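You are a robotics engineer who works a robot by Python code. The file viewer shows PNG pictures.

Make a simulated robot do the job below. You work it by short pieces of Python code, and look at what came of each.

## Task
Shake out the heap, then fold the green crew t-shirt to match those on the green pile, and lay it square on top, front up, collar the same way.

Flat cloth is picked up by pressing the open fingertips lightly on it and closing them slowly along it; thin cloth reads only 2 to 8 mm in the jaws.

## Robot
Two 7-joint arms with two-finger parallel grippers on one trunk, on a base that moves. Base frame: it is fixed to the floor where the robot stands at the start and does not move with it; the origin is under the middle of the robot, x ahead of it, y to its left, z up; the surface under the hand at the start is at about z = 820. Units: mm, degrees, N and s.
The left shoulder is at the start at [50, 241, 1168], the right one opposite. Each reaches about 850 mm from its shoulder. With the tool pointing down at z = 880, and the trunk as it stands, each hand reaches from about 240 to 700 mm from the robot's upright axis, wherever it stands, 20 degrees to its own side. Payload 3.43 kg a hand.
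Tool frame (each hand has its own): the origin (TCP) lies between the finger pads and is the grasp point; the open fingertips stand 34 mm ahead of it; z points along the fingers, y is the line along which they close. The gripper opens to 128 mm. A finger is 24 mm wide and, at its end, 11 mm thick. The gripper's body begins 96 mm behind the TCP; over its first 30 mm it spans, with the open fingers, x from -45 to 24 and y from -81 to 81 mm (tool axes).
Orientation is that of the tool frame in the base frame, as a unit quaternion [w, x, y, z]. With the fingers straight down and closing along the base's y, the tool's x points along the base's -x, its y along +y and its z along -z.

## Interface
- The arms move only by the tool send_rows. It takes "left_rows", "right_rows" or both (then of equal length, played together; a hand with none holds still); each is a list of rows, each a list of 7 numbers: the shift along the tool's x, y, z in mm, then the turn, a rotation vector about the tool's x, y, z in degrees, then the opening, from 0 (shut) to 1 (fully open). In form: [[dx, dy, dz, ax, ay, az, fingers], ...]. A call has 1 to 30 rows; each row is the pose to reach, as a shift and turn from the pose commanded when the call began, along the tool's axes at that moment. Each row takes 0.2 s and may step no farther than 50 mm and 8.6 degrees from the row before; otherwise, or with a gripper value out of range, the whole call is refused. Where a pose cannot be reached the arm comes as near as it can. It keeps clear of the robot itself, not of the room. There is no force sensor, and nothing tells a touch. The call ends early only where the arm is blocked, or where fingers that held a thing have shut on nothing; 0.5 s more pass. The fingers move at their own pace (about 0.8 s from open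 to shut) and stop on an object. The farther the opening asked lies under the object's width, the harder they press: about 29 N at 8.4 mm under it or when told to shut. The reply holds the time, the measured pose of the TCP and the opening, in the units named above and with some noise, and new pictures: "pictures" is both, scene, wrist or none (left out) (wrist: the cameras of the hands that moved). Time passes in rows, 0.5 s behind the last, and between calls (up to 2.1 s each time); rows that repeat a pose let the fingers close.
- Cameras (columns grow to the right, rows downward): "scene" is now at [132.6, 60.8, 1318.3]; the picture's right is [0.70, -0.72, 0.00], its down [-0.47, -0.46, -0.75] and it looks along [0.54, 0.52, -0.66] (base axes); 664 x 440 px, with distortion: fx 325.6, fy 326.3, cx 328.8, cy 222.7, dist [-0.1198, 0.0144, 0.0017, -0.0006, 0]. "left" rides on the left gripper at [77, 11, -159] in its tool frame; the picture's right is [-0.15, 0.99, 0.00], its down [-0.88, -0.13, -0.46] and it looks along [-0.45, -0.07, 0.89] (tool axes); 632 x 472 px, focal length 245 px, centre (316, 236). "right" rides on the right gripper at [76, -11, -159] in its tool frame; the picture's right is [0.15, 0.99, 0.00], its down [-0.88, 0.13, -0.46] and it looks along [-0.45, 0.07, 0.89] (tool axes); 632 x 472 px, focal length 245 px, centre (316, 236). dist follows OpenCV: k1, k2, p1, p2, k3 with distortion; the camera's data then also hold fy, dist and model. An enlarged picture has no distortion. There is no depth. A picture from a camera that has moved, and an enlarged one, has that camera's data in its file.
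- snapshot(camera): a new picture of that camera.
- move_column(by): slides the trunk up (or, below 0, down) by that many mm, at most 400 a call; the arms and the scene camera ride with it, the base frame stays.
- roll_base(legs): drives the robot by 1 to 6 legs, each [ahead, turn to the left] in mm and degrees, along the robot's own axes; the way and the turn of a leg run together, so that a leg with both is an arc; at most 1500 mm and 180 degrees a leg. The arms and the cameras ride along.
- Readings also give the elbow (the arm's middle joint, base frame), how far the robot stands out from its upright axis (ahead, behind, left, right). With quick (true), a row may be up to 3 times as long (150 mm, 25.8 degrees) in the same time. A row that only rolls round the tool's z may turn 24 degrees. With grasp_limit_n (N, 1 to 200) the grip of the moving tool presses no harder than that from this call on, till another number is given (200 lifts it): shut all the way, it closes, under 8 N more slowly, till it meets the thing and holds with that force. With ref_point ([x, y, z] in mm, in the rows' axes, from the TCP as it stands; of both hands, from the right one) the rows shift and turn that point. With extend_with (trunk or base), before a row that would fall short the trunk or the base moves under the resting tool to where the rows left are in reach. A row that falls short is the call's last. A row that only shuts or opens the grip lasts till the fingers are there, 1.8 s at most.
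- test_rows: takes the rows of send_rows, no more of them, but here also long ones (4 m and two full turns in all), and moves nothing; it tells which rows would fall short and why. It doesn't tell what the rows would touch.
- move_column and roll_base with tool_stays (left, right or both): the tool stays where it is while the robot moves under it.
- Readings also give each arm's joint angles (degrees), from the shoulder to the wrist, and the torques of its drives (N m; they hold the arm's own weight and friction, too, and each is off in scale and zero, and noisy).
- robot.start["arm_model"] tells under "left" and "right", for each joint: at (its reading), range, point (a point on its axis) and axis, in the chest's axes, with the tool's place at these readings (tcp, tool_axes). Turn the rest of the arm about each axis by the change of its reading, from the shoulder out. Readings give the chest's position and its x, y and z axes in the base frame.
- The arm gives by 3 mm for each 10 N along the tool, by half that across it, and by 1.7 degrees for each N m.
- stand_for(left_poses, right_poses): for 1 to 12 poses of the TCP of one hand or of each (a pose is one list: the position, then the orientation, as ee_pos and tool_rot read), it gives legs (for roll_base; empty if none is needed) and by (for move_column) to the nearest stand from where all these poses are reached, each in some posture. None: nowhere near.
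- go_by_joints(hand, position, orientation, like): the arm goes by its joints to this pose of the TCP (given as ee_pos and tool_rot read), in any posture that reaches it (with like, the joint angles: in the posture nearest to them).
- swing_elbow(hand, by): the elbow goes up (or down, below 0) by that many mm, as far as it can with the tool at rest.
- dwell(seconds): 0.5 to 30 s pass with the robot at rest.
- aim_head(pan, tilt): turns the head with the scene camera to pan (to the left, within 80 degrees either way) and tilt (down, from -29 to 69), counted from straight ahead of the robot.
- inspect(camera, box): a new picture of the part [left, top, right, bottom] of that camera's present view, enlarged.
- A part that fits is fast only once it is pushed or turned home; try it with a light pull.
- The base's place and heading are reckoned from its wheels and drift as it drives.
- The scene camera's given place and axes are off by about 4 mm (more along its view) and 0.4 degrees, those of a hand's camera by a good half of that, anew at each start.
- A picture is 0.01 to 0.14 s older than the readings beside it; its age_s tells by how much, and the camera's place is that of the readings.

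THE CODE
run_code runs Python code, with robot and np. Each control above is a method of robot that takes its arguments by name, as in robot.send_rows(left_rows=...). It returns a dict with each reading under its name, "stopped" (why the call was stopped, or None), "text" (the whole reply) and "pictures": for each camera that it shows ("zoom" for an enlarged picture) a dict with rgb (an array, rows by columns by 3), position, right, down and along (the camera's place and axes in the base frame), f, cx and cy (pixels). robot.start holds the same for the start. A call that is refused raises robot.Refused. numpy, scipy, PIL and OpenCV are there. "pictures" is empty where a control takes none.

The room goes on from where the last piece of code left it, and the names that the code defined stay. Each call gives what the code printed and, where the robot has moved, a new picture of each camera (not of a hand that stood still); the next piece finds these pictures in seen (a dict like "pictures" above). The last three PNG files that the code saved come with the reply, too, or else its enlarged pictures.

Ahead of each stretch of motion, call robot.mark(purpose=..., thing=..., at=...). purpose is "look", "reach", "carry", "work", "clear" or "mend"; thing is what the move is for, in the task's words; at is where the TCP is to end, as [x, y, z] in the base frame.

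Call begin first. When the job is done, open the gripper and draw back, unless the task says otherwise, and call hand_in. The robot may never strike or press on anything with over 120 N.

Request:
begin()

```text
The code runs in /workdir/runs/start0.
clock: 0.0
left_ee_pos: [367.1, 481.8, 1085.2]
left_tool_rot: [0.0, 0.0, 1.0, 0.0]
left_gripper_width: 128.1
left_joint angles: [-1.0, 112.1, 10.2, 99.0, 113.3, -95.0, 12.3]
left_joint torques: [8.74, 9.16, 8.21, -3.86, 0.01, 0.04, -0.12]
left_elbow: [72.0, 527.0, 1287.0]
right_ee_pos: [366.4, 68.5, 1058.8]
right_tool_rot: [0.0, 0.002, 1.0, 0.001]
right_gripper_width: 128.1
right_joint angles: [105.3, 1.4, -82.9, 89.8, -74.6, 97.1, -89.5]
right_joint torques: [10.67, 1.65, 6.26, -0.98, 0.18, -0.02, -0.09]
right_elbow: [349.0, -229.0, 1252.0]
trunk travel left (down, up): [-339.0, 62.0]
robot x, y, heading: [3.7, -0.4, 0.1]
stands out: [420.0, 280.0, 590.0, 300.0]
chest position: [-0.0, -0.0, 1167.6]
chest axes: [[1.0, 0.0, 0.0], [0.0, 1.0, 0.0], [0.0, 0.0, 1.0]]
head pan, tilt: [44.2, 41.1]
at 0 s; pictures: scene, right, left
```

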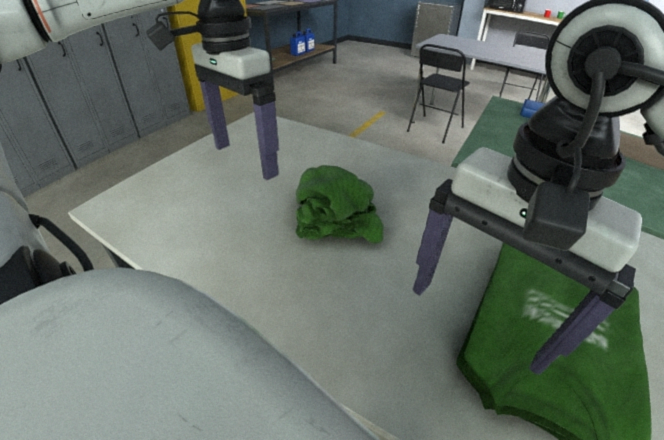

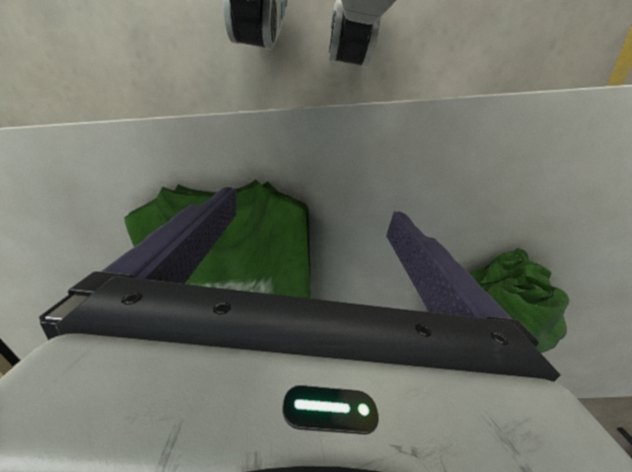

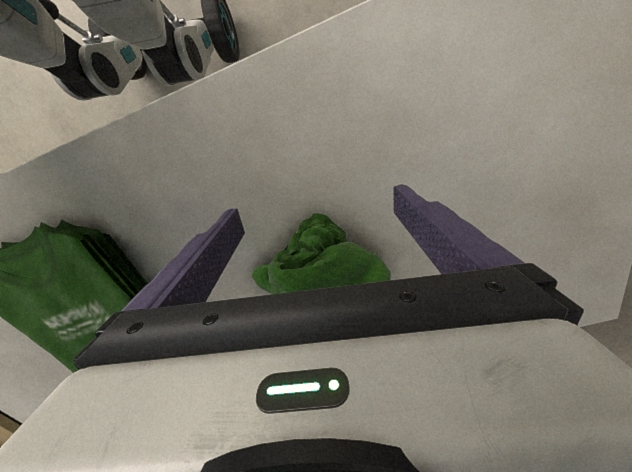

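```python
import numpy as np
from PIL import Image
s=robot.start
print(s.keys())
for k,p in s['pictures'].items():
    print(k,{a:(b if a!='rgb' else b.shape) for a,b in p.items()})
print(s['arm_model'])
r=robot.inspect(camera='scene',box=[270,140,410,260])
Image.fromarray(r['pictures']['zoom']['rgb']).save('z1.png')
r=robot.inspect(camera='scene',box=[430,220,664,440])
Image.fromarray(r['pictures']['zoom']['rgb']).save('z2.png')
r=robot.inspect(camera='left',box=[0,190,200,380])
Image.fromarray(r['pictures']['zoom']['rgb']).save('z3.png')
print(r['text'])
```

```text
dict_keys(['stopped', 'text', 'clock', 'left_ee_pos', 'left_tool_rot', 'left_gripper_width', 'left_joint angles', 'left_joint torques', 'left_elbow', 'right_ee_pos', 'right_tool_rot', 'right_gripper_width', 'right_joint angles', 'right_joint torques', 'right_elbow', 'trunk travel left (down, up)', 'robot x, y, heading', 'stands out', 'chest position', 'chest axes', 'head pan, tilt', 'pictures', 'arm_model'])
scene {'position': array([ 132.6,   60.8, 1318.3]), 'right': array([ 0.6968, -0.7172,  0.    ]), 'down': array([-0.4718, -0.4584, -0.7531]), 'along': array([ 0.5402,  0.5248, -0.6579]), 'f': 325.6, 'cx': 328.8, 'cy': 222.7, 'fy': 326.3, 'dist': array([-0.1198,  0.0144,  0.0017, -0.0006,  0.    ]), 'model': 'radial', 'age_s': 0.045, 'rgb': (440, 664, 3)}
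right {'position': array([ 289.4,   58.1, 1218.5]), 'right': array([-0.1434,  0.9896,  0.0017]), 'down': array([0.8809, 0.1269, 0.4558]), 'along': array([ 0.4509,  0.0669, -0.8901]), 'f': 244.7, 'cx': 316.0, 'cy': 236.0, 'age_s': 0.033, 'rgb': (472, 632, 3)}
left {'position': array([ 289.2,  492.8, 1244.7]), 'right': array([1.454e-01, 9.894e-01, 8.000e-04]), 'down': array([ 0.8806, -0.1298,  0.4558]), 'along': array([ 0.451 , -0.0655, -0.8901]), 'f': 244.7, 'cx': 316.0, 'cy': 236.0, 'age_s': 0.043, 'rgb': (472, 632, 3)}
{'left': {'at': [-1.01, 112.14, 10.23, 99.01, 113.34, -94.97, 12.27], 'range': [[-66.0, 170.0], [-23.0, 147.0], [-147.0, 147.0], [2.0, 144.0], [-164.0, 164.0], [-115.0, 115.0], [-172.0, 172.0]], 'point': [[50.0, 176.7, 0.0], [50.0, 241.1, 0.0], [50.6, 327.3, 35.0], [71.8, 527.0, 119.8], [168.5, 524.8, 135.9], [367.1, 481.7, 153.5], [367.1, 481.7, 98.5]], 'axis': [[0.0, -1.0, 0.0], [0.9998, 0.0, -0.0175], [-0.0066, -0.9263, -0.3768], [0.1615, 0.3709, -0.9145], [-0.9736, 0.2112, -0.0863], [-0.2119, -0.9773, -0.0005], [0.0002, -0.0006, 1.0]], 'slides': [False, False, False, False, False, False, False], 'tcp': [367.1, 481.8, -82.5], 'tool_axes': [[-1.0, -0.0006, 0.0002], [-0.0006, 1.0, 0.0006], [-0.0002, 0.0006, -1.0]]}, 'right': {'at': [105.27, 1.41, -82.94, 89.8, -74.63, 97.14, -89.48], 'range': [[-66.0, 170.0], [-23.0, 147.0], [-147.0, 147.0], [2.0, 144.0], [-164.0, 164.0], [-115.0, 115.0], [-172.0, 172.0]], 'point': [[50.0, -176.8, 0.0], [50.0, -241.2, 0.0], [139.7, -243.4, 24.5], [348.8, -228.9, 84.1], [367.6, -134.2, 101.5], [366.5, 68.1, 127.1], [366.4, 68.2, 72.1]], 'axis': [[0.0, -1.0, 0.0], [0.2634, 0.0, -0.9647], [0.9644, -0.0245, 0.2633], [-0.2643, -0.1228, 0.9566], [-0.0054, 0.992, 0.1259], [-1.0, -0.0055, 0.0001], [-0.0001, 0.0016, -1.0]], 'slides':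 [False, False, False, False, False, False, False], 'tcp': [366.4, 68.5, -108.9], 'tool_axes': [[-1.0, 0.0035, 0.0001], [0.0035, 1.0, 0.0016], [-0.0001, 0.0016, -1.0]]}}
2.48 times; it has an f, cx and cy of its own
at 0 s; pictures: z1.png, z2.png, z3.png
```

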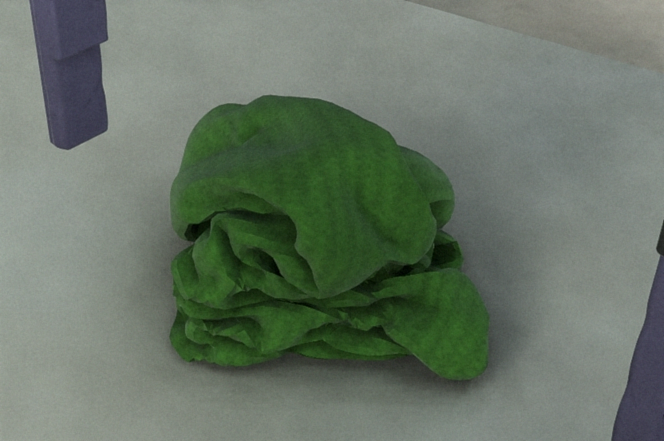

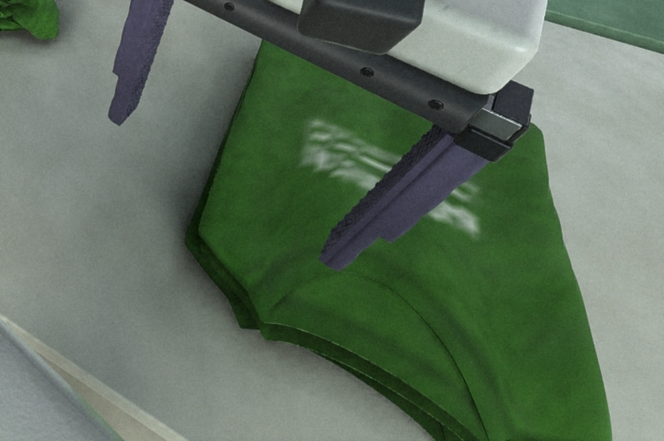

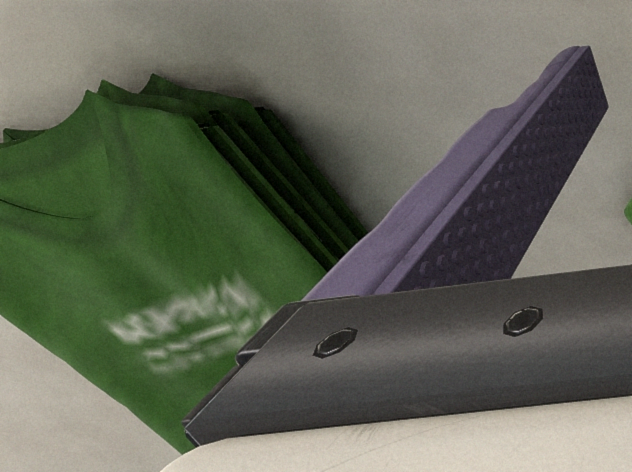

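```python
import cv2
from scipy.spatial.transform import Rotation as Rot
def proj(p,P):
    P=np.asarray(P,float); d=P-p['position']
    x=d@p['right']; y=d@p['down']; z=d@p['along']
    x=x/z; y=y/z
    if 'dist' in p and p['dist'] is not None:
        k1,k2,p1,p2,k3=p['dist']; r2=x*x+y*y
        f=1+k1*r2+k2*r2*r2+k3*r2**3
        x,y=x*f+2*p1*x*y+p2*(r2+2*x*x), y*f+p1*(r2+2*y*y)+2*p2*x*y
    u=p['cx']+p['f']*x; v=p['cy']+p.get('fy',p['f'])*y
    u=np.where(z>1,u,-1e4); v=np.where(z>1,v,-1e4)
    return np.stack([u,v],-1)
def ray(p,u,v):
    x=(u-p['cx'])/p['f']; y=(v-p['cy'])/p.get('fy',p['f'])
    if 'dist' in p and p['dist'] is not None:
        q=cv2.undistortPointsIter(np.array([[[x,y]]],float),np.eye(3),np.array(p['dist'],float),None,None,(3,50,1e-9))[0,0]
        x,y=q
    d=p['along']+x*p['right']+y*p['down']
    return d/np.linalg.norm(d)
def onz(p,u,v,z=820):
    d=ray(p,u,v); t=(z-p['position'][2])/d[2]
    return p['position']+t*d
def tri(obs):
    A=np.zeros((3,3));b=np.zeros(3)
    for p,u,v in obs:
        d=ray(p,u,v);M=np.eye(3)-np.outer(d,d);A+=M;b+=M@p['position']
    X=np.linalg.solve(A,b)
    return X,[float(np.linalg.norm(np.cross(X-p['position'],ray(p,u,v)))) for p,u,v in obs]
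def ortho(p,xr=(0,1100),yr=(-500,1100),z=820,s=0.7,grid=100,fn=None,gain=1.0):
    # up = +x, left = +y
    W=int((yr[1]-yr[0])*s);H=int((xr[1]-xr[0])*s)
    Y,X=np.meshgrid(yr[1]-np.arange(W)/s, xr[1]-np.arange(H)/s)
    uv=proj(p,np.stack([X,Y,np.full_like(X,z)],-1)).astype(np.float32)
    im=cv2.remap(p['rgb'],uv[...,0],uv[...,1],cv2.INTER_CUBIC)
    im=np.clip(im.astype(float)*gain,0,255).astype(np.uint8)
    if grid:
        ov=im.copy()
        for x in range(int(np.ceil(xr[0]/grid))*grid,int(xr[1])+1,grid):
            v=int((xr[1]-x)*s);cv2.line(ov,(0,v),(W,v),(255,255,0),1);cv2.putText(im,str(x),(2,v-2),0,0.4,(255,0,0),1);cv2.putText(ov,str(x),(2,v-2),0,0.4,(255,0,0),1)
        for y in range(int(np.ceil(yr[0]/grid))*grid,int(yr[1])+1,grid):
            u=int((yr[1]-y)*s);cv2.line(ov,(u,0),(u,H),(255,255,0),1);cv2.putText(im,str(y),(u+2,12),0,0.4,(255,0,0),1);cv2.putText(ov,str(y),(u+2,12),0,0.4,(255,0,0),1)
        im=cv2.addWeighted(im,0.75,ov,0.25,0)
    if fn: Image.fromarray(im).save(fn)
    return im
S0=robot.start['pictures']
ortho(S0['scene'],fn='o1.png');ortho(S0['left'],fn='o2.png');ortho(S0['right'],fn='o3.png')
```

```text
at 0 s; pictures: o1.png, o2.png, o3.png
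```

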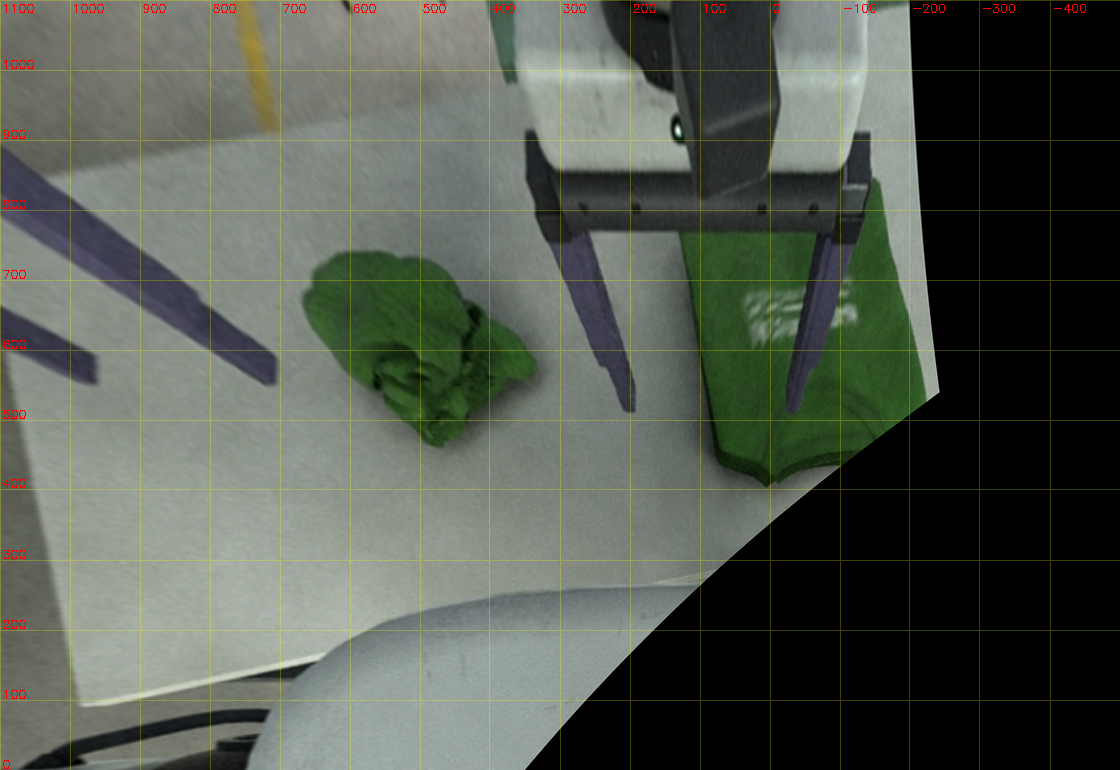

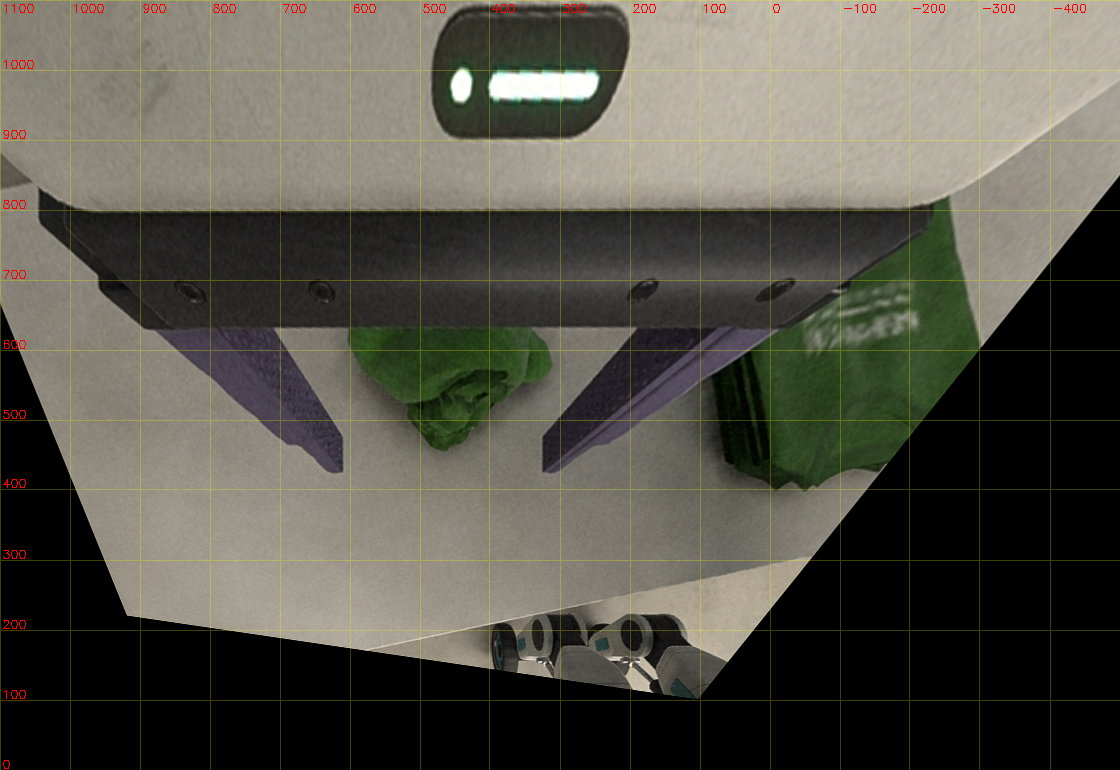

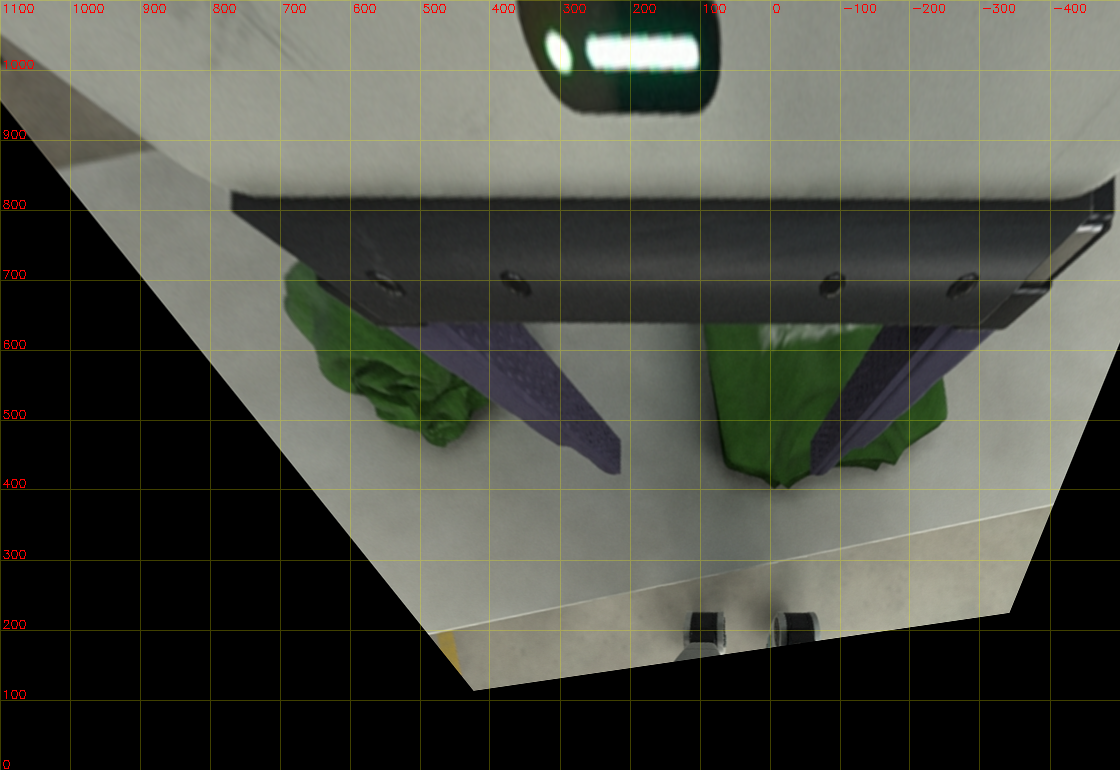

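```python
robot.mark(purpose='look',thing='green pile and table',at=[366,68,1059])
r=robot.aim_head(pan=-10,tilt=42)
H1=r['pictures']['scene']
ortho(H1,xr=(0,1400),yr=(-900,900),s=0.6,fn='o1.png')
print(r['text'])
```

```text
clock: 1.6
left_ee_pos: [367.1, 481.8, 1085.2]
left_tool_rot: [0.0, 0.0, 1.0, 0.0]
left_gripper_width: 128.1
left_joint angles: [-1.0, 112.1, 10.2, 99.0, 113.3, -95.0, 12.3]
left_joint torques: [8.57, 9.37, 7.74, -3.73, 0.06, 0.05, -0.15]
left_elbow: [72.0, 527.0, 1287.0]
right_ee_pos: [366.4, 68.5, 1058.8]
right_tool_rot: [0.0, 0.002, 1.0, 0.001]
right_gripper_width: 128.1
right_joint angles: [105.3, 1.4, -82.9, 89.8, -74.6, 97.1, -89.5]
right_joint torques: [11.13, 1.45, 5.84, -1.01, 0.11, -0.07, -0.04]
right_elbow: [349.0, -229.0, 1252.0]
trunk travel left (down, up): [-339.0, 62.0]
robot x, y, heading: [3.7, -0.4, 0.1]
stands out: [420.0, 280.0, 590.0, 300.0]
chest position: [-0.0, -0.0, 1167.6]
chest axes: [[1.0, 0.0, 0.0], [0.0, 1.0, 0.0], [0.0, 0.0, 1.0]]
head pan, tilt: [-9.9, 42.0]
at 2 s; pictures: scene, o1.png
```

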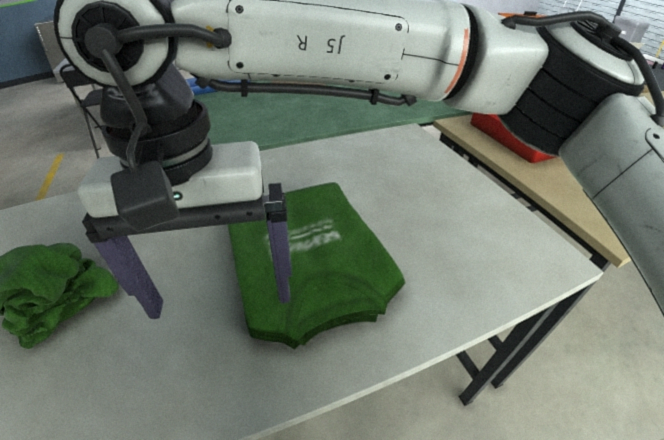

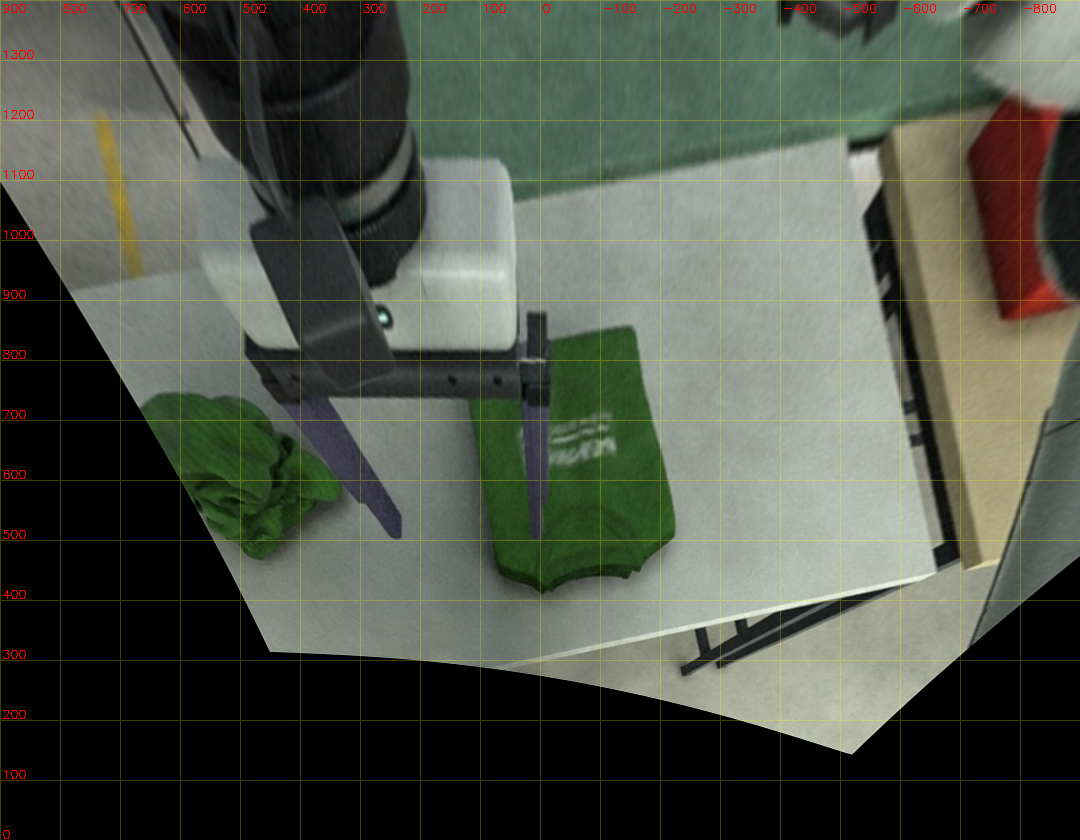

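```python
r=robot.inspect(camera='scene',box=[200,170,440,360]);Zp=r['pictures']['zoom']
Image.fromarray(np.clip(Zp['rgb']*1.5,0,255).astype(np.uint8)).save('z1.png')
r=robot.inspect(camera='scene',box=[235,275,415,365]);Zp2=r['pictures']['zoom']
Image.fromarray(np.clip(Zp2['rgb']*2.0,0,255).astype(np.uint8)).save('z2.png')
r=robot.inspect(camera='left',box=[30,210,160,310]);Zl=r['pictures']['zoom']
Image.fromarray(np.clip(Zl['rgb']*2.5,0,255).astype(np.uint8)).save('z3.png')
```

```text
at 2 s; pictures: z1.png, z2.png, z3.png
```

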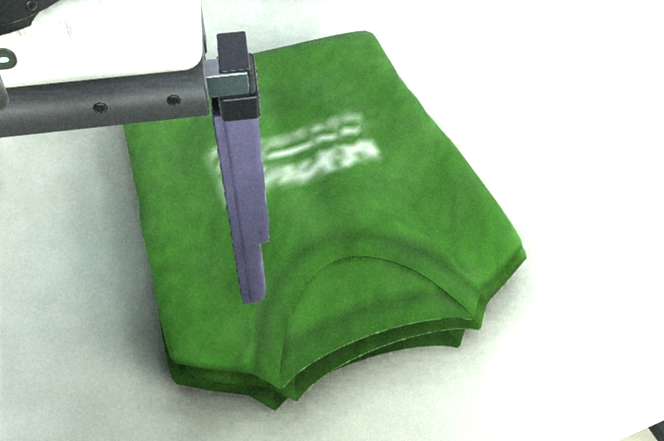

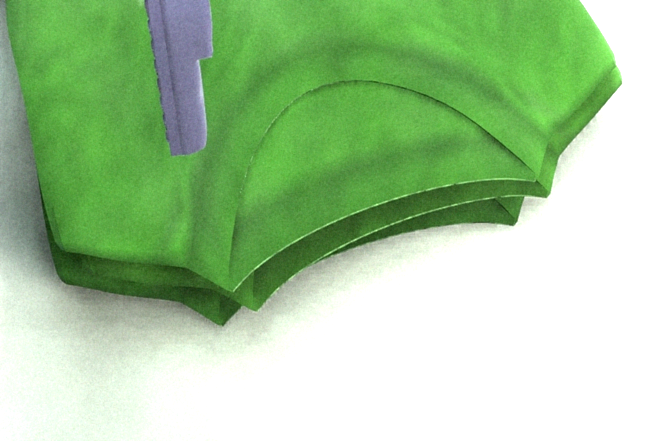

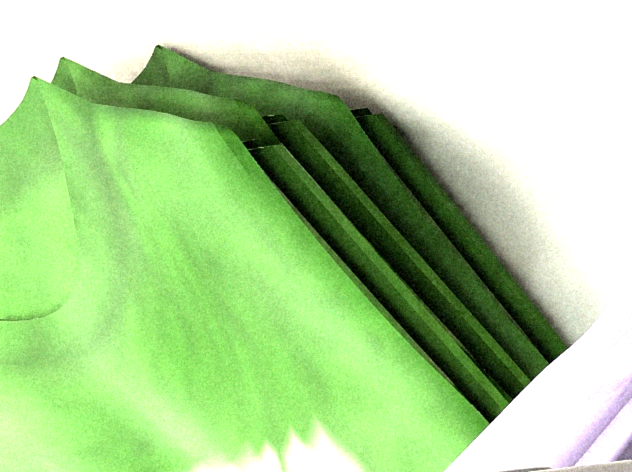

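```python
print(tri([(Zl,34,77),(Zp2,233,291)]))
print(tri([(Zl,63,57),(Zp2,257,310)]))
print(tri([(Zl,158,45),(Zp2,222,325)]))
print(tri([(Zl,228,128),(Zp2,58,246)]))
# table edge height check
print(onz(S0['scene'],69,213))
for z in (820,870):
    ortho(Zp,xr=(350,900),yr=(-300,200),z=z,s=1.6,grid=50,fn=f'p{z}.png',gain=1.3)
```

```text
(array([396.39117938,  -9.58892901, 864.39339744]), [2.9332780852533085, 2.9332780852531695])
(array([395.96243871, -18.47518464, 845.38179104]), [3.297926504179659, 3.297926504179773])
(array([401.7598189 ,  -2.76200874, 825.97698179]), [3.3286178896239287, 3.328617889623979])
(array([422.55362431,  59.89439077, 874.99825193]), [3.26147926615266, 3.2614792661526866])
[ 94.23210542 976.91553899 820.        ]
at 2 s; pictures: p820.png, p870.png
```

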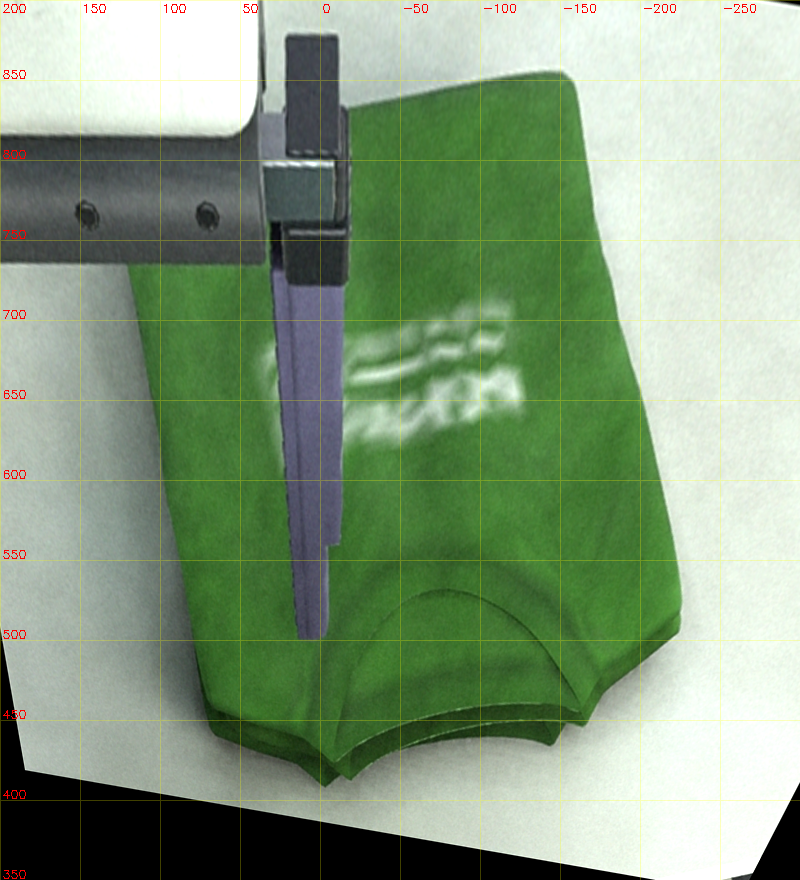

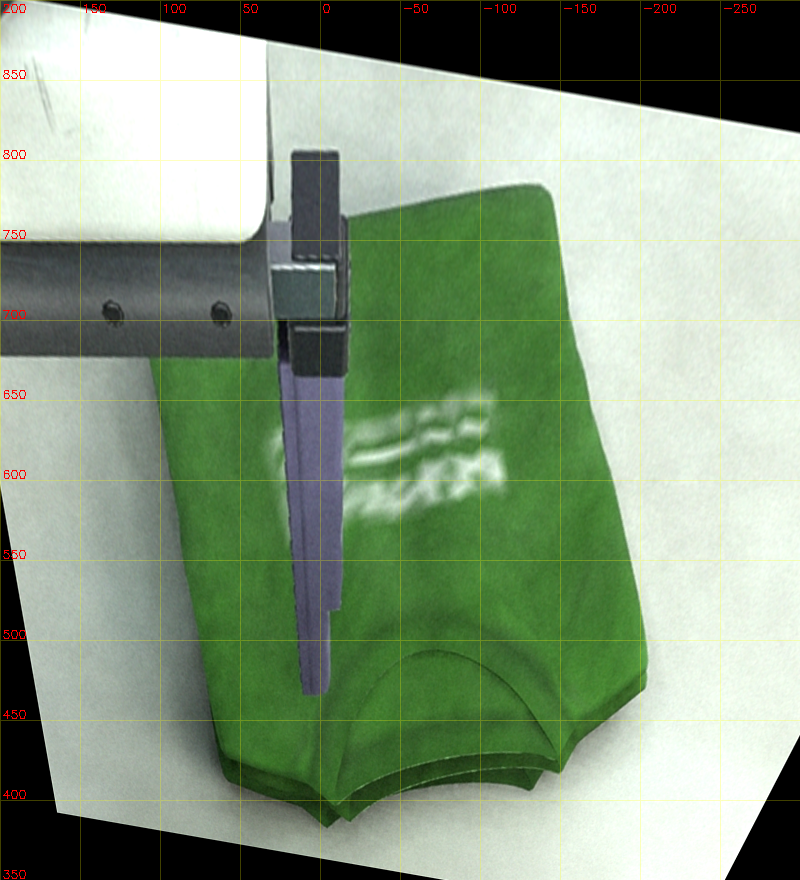

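```python
r=robot.inspect(camera='left',box=[245,195,395,307]);Za=r['pictures']['zoom']
Image.fromarray(np.clip(Za['rgb']*1.7,0,255).astype(np.uint8)).save('z1.png')
r=robot.inspect(camera='right',box=[445,240,595,352]);Zb=r['pictures']['zoom']
Image.fromarray(np.clip(Zb['rgb']*1.9,0,255).astype(np.uint8)).save('z2.png')
r=robot.inspect(camera='scene',box=[0,235,170,355]);Zc=r['pictures']['zoom']
Image.fromarray(np.clip(Zc['rgb']*1.7,0,255).astype(np.uint8)).save('z3.png')
print([m for m in dir(robot) if not m.startswith('_')])
```

```text
['Refused', 'start']
at 2 s; pictures: z1.png, z2.png, z3.png
```

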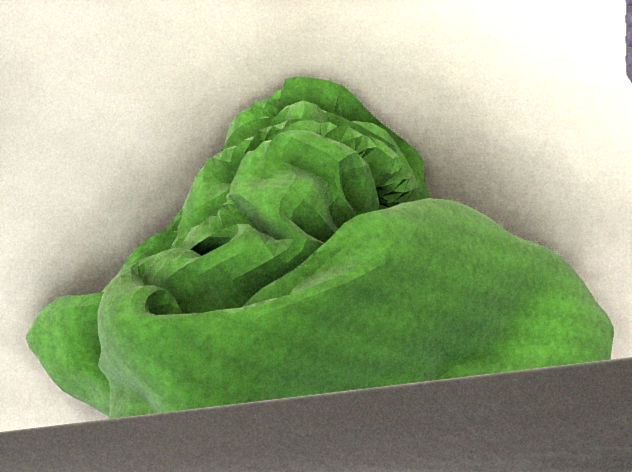

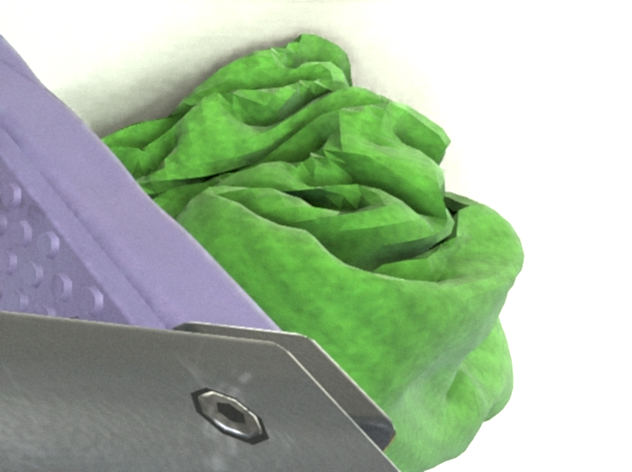

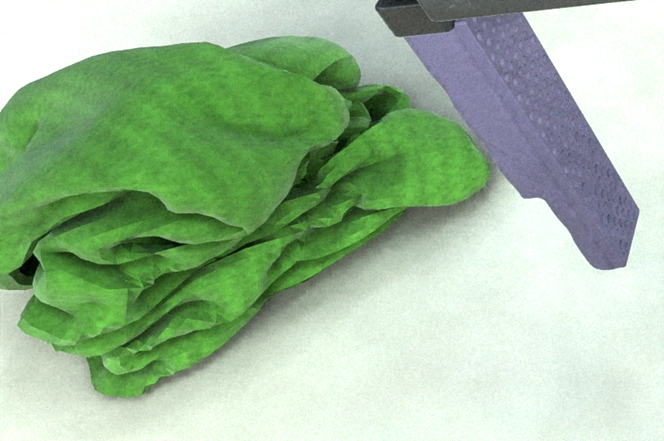

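```python
print(tri([(Za,150,314),(Zc,248,232)]))
print(tri([(Zb,190,196),(Zc,248,232)]))
print(tri([(Za,197,248),(Zb,330,198)]))
for z in (890,910):
    a=ortho(Za,xr=(430,760),yr=(310,680),z=z,s=1.2,grid=50,gain=1.5)
    b=ortho(Zb,xr=(430,760),yr=(310,680),z=z,s=1.2,grid=50,gain=1.5)
    c=ortho(Zc,xr=(430,760),yr=(310,680),z=z,s=1.2,grid=50,gain=1.5)
    Image.fromarray(np.hstack([a,b,c])).save(f'h{z}.png')
r=robot.inspect(camera='left',box=[0,0,260,130]);Image.fromarray(r['pictures']['zoom']['rgb']).save('z3.png')
print(onz(S0['scene'],30,195,0),onz(S0['scene'],185,120,0),onz(S0['scene'],0,205,0))
```

```text
(array([518.52412103, 396.8329796 , 886.81330349]), [7.249396852396231, 7.249396852396172])
(array([523.23428044, 409.59019659, 869.06203227]), [0.6968280771476983, 0.6968280771477169])
(array([489.28363728, 424.16725307, 905.86941941]), [1.82201670842755, 1.82201670842757])
[-166.6670828  3014.58375571    0.        ] [1335.23155479 3277.91042742    0.        ] [-392.40556016 3076.14427442    0.        ]
at 2 s; pictures: h890.png, h910.png, z3.png
```

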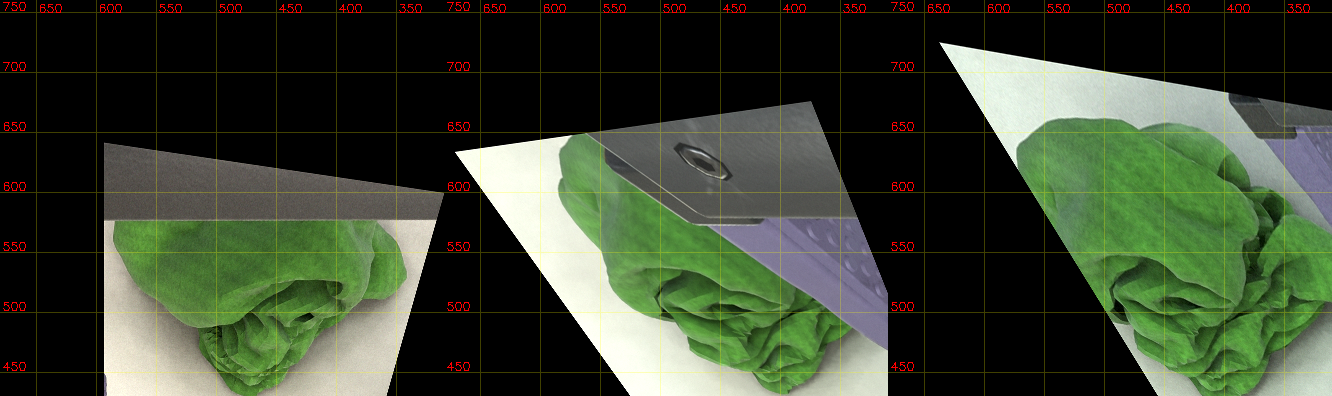

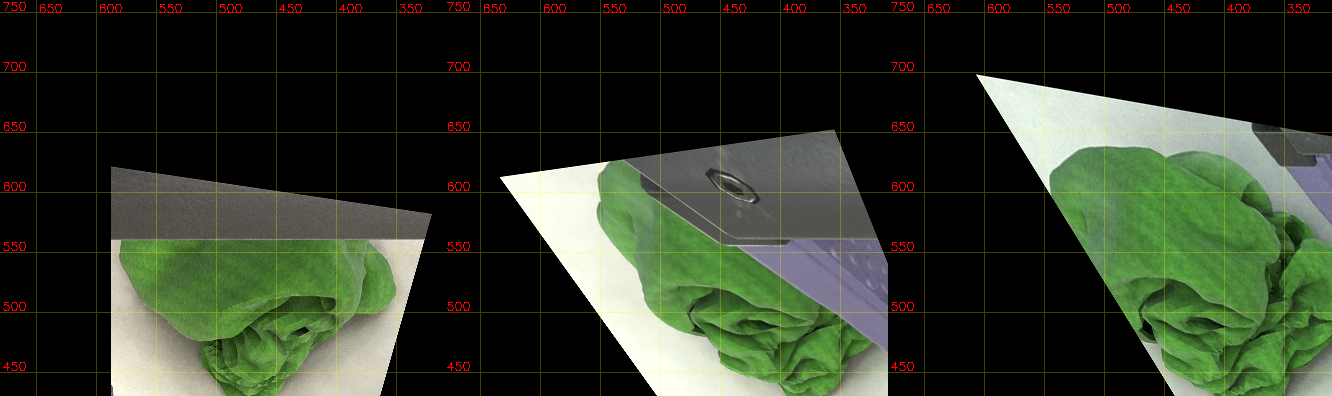

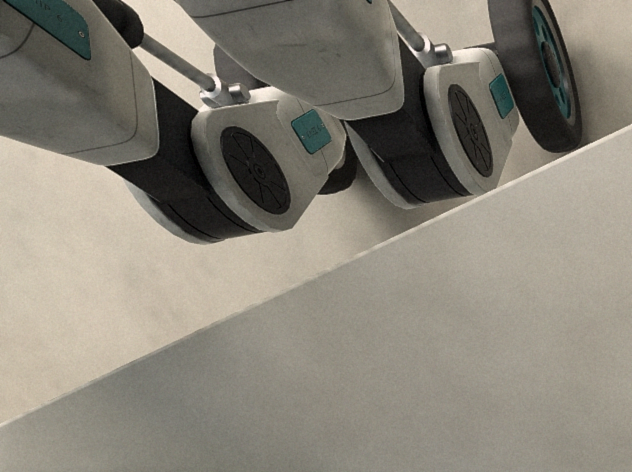

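```python
from scipy.spatial.transform import Slerp
from scipy.interpolate import PchipInterpolator
def q2R(q): return Rot.from_quat([q[1],q[2],q[3],q[0]])
def R2q(R):
    q=R.as_quat(); return [float(q[3]),float(q[0]),float(q[1]),float(q[2])]
def unit(a): a=np.asarray(a,float); return a/np.linalg.norm(a)
def ori(z,x=None,y=None):
    z=unit(z)
    if x is not None:
        x=np.asarray(x,float); x=unit(x-z*(x@z)); y=np.cross(z,x)
    else:
        y=np.asarray(y,float); y=unit(y-z*(y@z)); x=np.cross(y,z)
    return Rot.from_matrix(np.stack([x,y,z],1))
ST={}
CMD={}
def upd(r,sync=()):
    for k,v in r.items():
        if k not in('pictures','text'): ST[k]=v
    for h in sync:
        CMD[h]=[np.array(r[h+'_ee_pos'],float),q2R(r[h+'_tool_rot']),CMD[h][2] if h in CMD else 1.0]
    return r
upd(robot.start,('left','right'))
def show():
    for h in('left','right'):
        R=q2R(ST[h+'_tool_rot']).as_matrix()
        print(h,np.round(ST[h+'_ee_pos'],1),'cmd',np.round(CMD[h][0],1),'z',np.round(R[:,2],2),'x',np.round(R[:,0],2),'w',ST[h+'_gripper_width'],'q',np.round(ST[h+'_joint angles']),'el',ST[h+'_elbow'])
    print('base',ST['robot x, y, heading'],'chest',ST['chest position'],'out',ST['stands out'],'trav',ST['trunk travel left (down, up)'],'head',ST['head pan, tilt'],'t',ST['clock'],'stopped',ST.get('stopped'))
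def plan(hand,wps,step=40,rstep=7.5,n=None,smooth=True):
    """wps: list of (pos|None, R|None, grip|None). returns list of poses, eased along one path"""
    P=[CMD[hand][0]];Rs=[CMD[hand][1]];G=[CMD[hand][2]]
    for w in wps:
        P.append(P[-1] if w[0] is None else np.array(w[0],float));Rs.append(Rs[-1] if w[1] is None else w[1]);G.append(G[-1] if w[2] is None else w[2])
    c=[0]
    for i in range(1,len(P)):
        c.append(c[-1]+max(np.linalg.norm(P[i]-P[i-1])/step,np.degrees((Rs[i-1].inv()*Rs[i]).magnitude())/rstep,1e-3))
    c=np.array(c);N=n or max(1,int(np.ceil(c[-1]*(1.12 if smooth and len(P)>2 else 1)-1e-6)))
    t=np.linspace(0,c[-1],N+1)[1:];t[-1]=c[-1]
    pos=PchipInterpolator(c,np.array(P))(t) if smooth and len(P)>2 else np.stack([np.interp(t,c,np.array(P)[:,k]) for k in range(3)],1)
    rs=Slerp(c,Rot.concatenate(Rs))(t);g=np.interp(t,c,G)
    return [(pos[i],rs[i],float(g[i])) for i in range(N)]
def rows_of(hand,poses,base=None):
    p0,R0=(base or CMD[hand])[:2]
    return [[*map(float,R0.inv().apply(p-p0)),*map(float,np.degrees((R0.inv()*R).as_rotvec())),float(np.clip(g,0,1))] for p,R,g in poses]
def play(L=None,R=None,pictures='none',**kw):
    seq={h:s for h,s in(('left',L),('right',R)) if s}
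    N=max(len(s) for s in seq.values())
    for h in seq: seq[h]=list(seq[h])+[seq[h][-1]]*(N-len(seq[h]))
    for i in range(0,N,30):
        a={h+'_rows':rows_of(h,s[i:i+30]) for h,s in seq.items()}
        r=robot.send_rows(**a,pictures=pictures if i+30>=N else 'none',**kw);upd(r)
        bad=False
        for h,s in seq.items():
            CMD[h]=list(s[i:i+30][-1])
            if np.linalg.norm(CMD[h][0]-np.array(r[h+'_ee_pos']))>12: bad=True
        if r['stopped'] or bad:
            print('STOP',r['stopped'],r['text'][:600]);upd(r,tuple(seq));break
    return r
def both(Lw=None,Rw=None,**k):
    n=max(len(plan(h,w,**k)) for h,w in(('left',Lw),('right',Rw)) if w)
    k['n']=k.get('n') or n
    return (plan('left',Lw,**k) if Lw else None),(plan('right',Rw,**k) if Rw else None)
def go(Lw=None,Rw=None,pictures='none',kw={},**k):
    L,R=both(Lw,Rw,**k);return play(L,R,pictures,**kw)
def test(Lw=None,Rw=None,**k):
    L,R=both(Lw,Rw,**k);a={}
    for h,s in(('left',L),('right',R)):
        if s:
            if len(s)>30: s=[s[int(round(i))] for i in np.linspace(0,len(s)-1,30)]
            a[h+'_rows']=rows_of(h,s)
    r=robot.test_rows(**a);print(r['text']);return r
DOWN=ori([0,0,-1],x=[-1,0,0])
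r=test([((565,470,960),DOWN,0.6),((570,470,890),None,None)])
print(r.keys())
```

```text
left hand would fall short: row 9 (row 9: joint 1, 2 at its end (1 is at the shoulder); short by 11.0 mm and 0.0 degrees; another posture of the arm reaches the last pose; with extend_with the robot looks for a place from which the rows are in reach)
dict_keys(['stopped', 'text', 'left hand would fall short', 'pictures'])
at 2 s; pictures: scene
```

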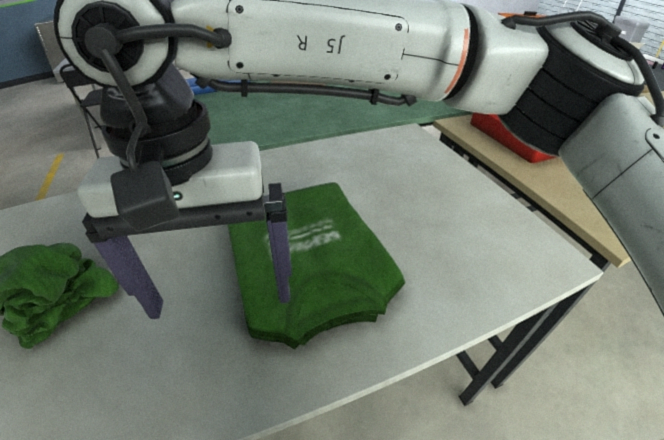

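```python
from scipy.optimize import least_squares
AM=robot.start['arm_model']
def rod(a,t):
    K=np.array([[0,-a[2],a[1]],[a[2],0,-a[0]],[-a[1],a[0],0]]);return np.eye(3)+np.sin(t)*K+(1-np.cos(t))*K@K
def fk(h,q):
    m=AM[h];R=np.eye(3);t=np.zeros(3);pts=[]
    for i in range(7):
        p=np.array(m['point'][i]);pts.append(R@p+t)
        Ri=rod(unit(m['axis'][i]),np.radians(q[i]-m['at'][i]));t=t+R@(p-Ri@p);R=R@Ri
    return R@np.array(m['tcp'])+t,R@np.array(m['tool_axes']).T,pts
def chest(base=None,cz=None):
    if base is None:
        return np.array(ST['chest position'],float),np.array(ST['chest axes'],float).T
    a=np.radians(base[2]);return np.array([base[0],base[1],cz or ST['chest position'][2]]),rod([0,0,1],a)
def ik(h,p,R,q0=None,base=None,cz=None,wn=0.0,tries=12,all_=False):
    c,C=chest(base,cz);pl=C.T@(np.array(p,float)-c);Rl=C.T@R.as_matrix()
    rg=np.array(AM[h]['range']);mid=rg.mean(1);half=(rg[:,1]-rg[:,0])/2
    rng=np.random.default_rng(0);out=[]
    def f(q):
        a,b,_=fk(h,q)
        e=[(a-pl),np.degrees(Rot.from_matrix(Rl.T@b).as_rotvec())*3,0.5*((q-mid)/half)**3]
        if q0 is not None and wn: e.append(wn*(q-np.array(q0)))
        return np.concatenate(e)
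    st=[np.clip(q0,rg[:,0]+1,rg[:,1]-1)] if q0 is not None else [mid+half*rng.uniform(-.7,.7,7) for _ in range(tries)]
    for s in st:
        o=least_squares(f,s,bounds=(rg[:,0],rg[:,1]),max_nfev=80);e=f(o.x)
        out.append((round(float(np.linalg.norm(e[:6])),1),float(np.min(half-np.abs(o.x-mid))),o.x,C@fk(h,o.x)[2][3]+c))
    out.sort(key=lambda o:(o[0]>1.5,-o[1] if o[0]<=1.5 else o[0]))
    if all_:
        u=[]
        for o in out:
            if o[0]<=1.5 and all(np.abs(o[2]-w[2]).max()>15 for w in u):u.append(o)
        return u or out[:1]
    return out[0]
def pik(*a,**k):
    for o in ik(*a,all_=True,**k): print('  err',o[0],'margin',round(o[1]),'q',np.round(o[2]),'elbow',np.round(o[3]))
print(fk('left',ST['left_joint angles'])[:2])
pik('left',(570,470,890),DOWN)
pik('left',(565,470,980),DOWN)
for h in('left','right'):
    print(h,[np.round(p) for p in fk(h,[0,0,0,2,0,0,0])[2]],fk(h,[0,0,0,2,0,0,0])[:2])
```

```text
(array([366.95826155, 482.03699274, -82.74525813]), array([[-9.99998666e-01, -1.55259173e-03, -8.10552042e-04],
       [-1.55301294e-03,  9.99998931e-01,  6.67629049e-04],
       [ 8.09874409e-04,  6.68767027e-04, -9.99999649e-01]]))
  err 0.0 margin 28 q [ 84.  48. -86.  50.  88. -87.   2.] elbow [ 270.  459. 1145.]
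  err 0.0 margin 23 q [  93.    0.  106.   50. -102.  -80.  -49.] elbow [ 360.  261. 1176.]
  err 0.0 margin 17 q [ 69.  44. -51.  50.  63. -98.  -1.] elbow [ 272.  446. 1095.]
  err 0.0 margin 17 q [ 75.   1.  66.  50. 118.  98. 134.] elbow [ 351.  267. 1094.]
  err 0.0 margin 0 q [  61.   36.  -23.   50. -141.  106.  172.] elbow [ 282.  417. 1058.]
  err 0.0 margin 21 q [  98.   -2.   97.   52. -101.  -90.  -50.] elbow [ 357.  252. 1211.]
  err 0.0 margin 15 q [  89.   49.  -76.   52.   81. -100.    2.] elbow [ 268.  462. 1168.]
  err 0.0 margin 0 q [-58. 144.  21.  52. -38.  74. 172.] elbow [ 277.  417. 1286.]
left [array([ 50., 177.,   0.]), array([ 50., 241.,   0.]), array([ 50., 241., -93.]), array([  70.,  241., -310.]), array([  53.,  241., -407.]), array([  61.,  241., -611.]), array([  63.,  241., -666.])] (array([  68.99890327,  241.00714021, -846.4583992 ]), array([[-9.99383114e-01,  8.05382043e-05,  3.51256317e-02],
       [ 8.55351826e-05,  1.00000035e+00,  1.37465090e-04],
       [-3.51252604e-02,  1.40260620e-04, -9.99383095e-01]]))
right [array([  50., -177.,    0.]), array([  50., -241.,    0.]), array([  50., -241.,  -93.]), array([  70., -241., -310.]), array([  53., -241., -407.]), array([  60., -241., -610.]), array([  62., -241., -665.])] (array([  68.66980995, -241.16217108, -846.32622621]), array([[-9.99400701e-01, -1.32892483e-04,  3.47862178e-02],
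       [-1.32124755e-04,  1.00000740e+00,  1.94138072e-05],
       [-3.47919852e-02,  1.51502738e-05, -9.99396062e-01]]))
at 2 s; pictures: none, as the robot has not moved
```

```python
def tilt(az,t,roll=0):
    """fingers lean t deg from straight down toward azimuth az; camera on the upper/back side... roll about z"""
    R=Rot.from_euler('z',az,degrees=True)*Rot.from_euler('y',-t,degrees=True)*DOWN
    return R*Rot.from_euler('z',roll,degrees=True)
Rg=tilt(20,18);print(Rg.as_matrix().round(2))
G1=np.array([565,468,884.]);zg=Rg.apply([0,0,1])
pre=G1-zg*95
pik('left',pre,Rg)
o=ik('left',pre,Rg,q0=[75,45,-70,60,75,-80,0]);print(o)
robot.mark(purpose='reach',thing='green crew t-shirt (heap)',at=G1.tolist())
upd(robot.aim_head(pan=38,tilt=38))
r=robot.go_by_joints(hand='left',position=pre.tolist(),orientation=R2q(Rg),like=o[2].tolist());upd(r,('left',));show()
```

```text
[[-0.89 -0.34  0.29]
 [-0.33  0.94  0.11]
 [-0.31  0.   -0.95]]
  err 0.0 margin 33 q [ 89.  68. -84.  89.  78. -82.  41.] elbow [ 183.  522. 1168.]
  err 0.0 margin 32 q [  86.   68.  -80.   89. -103.   83. -139.] elbow [ 184.  522. 1163.]
  err 0.0 margin 26 q [  72.   66.  -60.   89. -109.   89. -141.] elbow [ 188.  517. 1133.]
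  err 0.0 margin 18 q [ 58.  60. -38.  89.  62. -97.  36.] elbow [ 197.  505. 1093.]
  err 0.0 margin 16 q [-39. 131.  17.  89. 112. -50.  38.] elbow [ 195.  473. 1316.]
  err 0.0 margin 11 q [ 119.  -12.  123.   89. -106.  -55.  -50.] elbow [ 324.  191. 1305.]
  err 0.0 margin 4 q [100. -19.  97.  89. -85. -75. -52.] elbow [ 346.  159. 1215.]
(0.0, 32.66618561948644, array([ 89.14116796,  68.2949665 , -83.27089231,  89.41948667,
        77.79937221, -82.33381438,  41.27257636]), array([ 183.25493898,  521.83528913, 1168.02074955]))
left [537.7 459.  974.4] cmd [537.7 459.  974.4] z [ 0.29  0.1  -0.95] x [-0.89 -0.33 -0.31] w 128.1 q [ 86.  68. -79.  89.  77. -83.  41.] el [184.0, 521.0, 1163.0]
right [ 366.4   68.7 1058.8] cmd [ 366.4   68.5 1058.8] z [ 0.  0. -1.] x [-1.  0.  0.] w 128.1 q [105.   1. -83.  90. -75.  97. -90.] el [349.0, -229.0, 1252.0]
base [3.7, -0.4, 0.1] chest [-0.0, 0.1, 1168.1] out [580.0, 280.0, 580.0, 300.0] trav [-339.0, 62.0] head [38.1, 37.9] t 6.7 stopped None
at 7 s; pictures: scene, left
```

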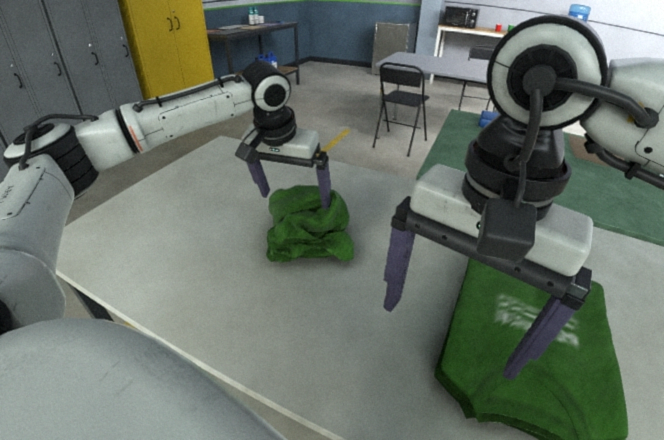

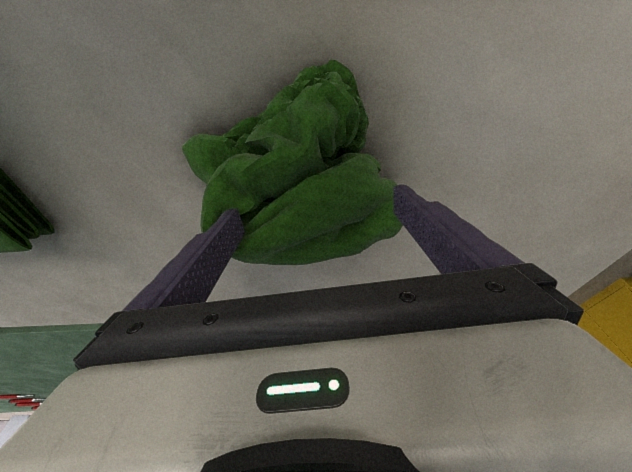

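```python
def zoom(cam,box,fn=None,gain=1.6):
    p=robot.inspect(camera=cam,box=[int(b) for b in box])['pictures']['zoom']
    if fn: Image.fromarray(np.clip(p['rgb']*gain,0,255).astype(np.uint8)).save(fn)
    return p
Za=zoom('left',[150,50,450,275],'z1.png',2.0)
Zc=zoom('scene',[230,165,390,271],'z2.png',2.0)
a=ortho(Za,xr=(430,760),yr=(310,680),z=885,s=1.5,grid=50,gain=1.8)
c=ortho(Zc,xr=(430,760),yr=(310,680),z=885,s=1.5,grid=50,gain=1.8)
Image.fromarray(np.hstack([a,c])).save('z3.png')
```

```text
at 7 s; pictures: z1.png, z2.png, z3.png
```

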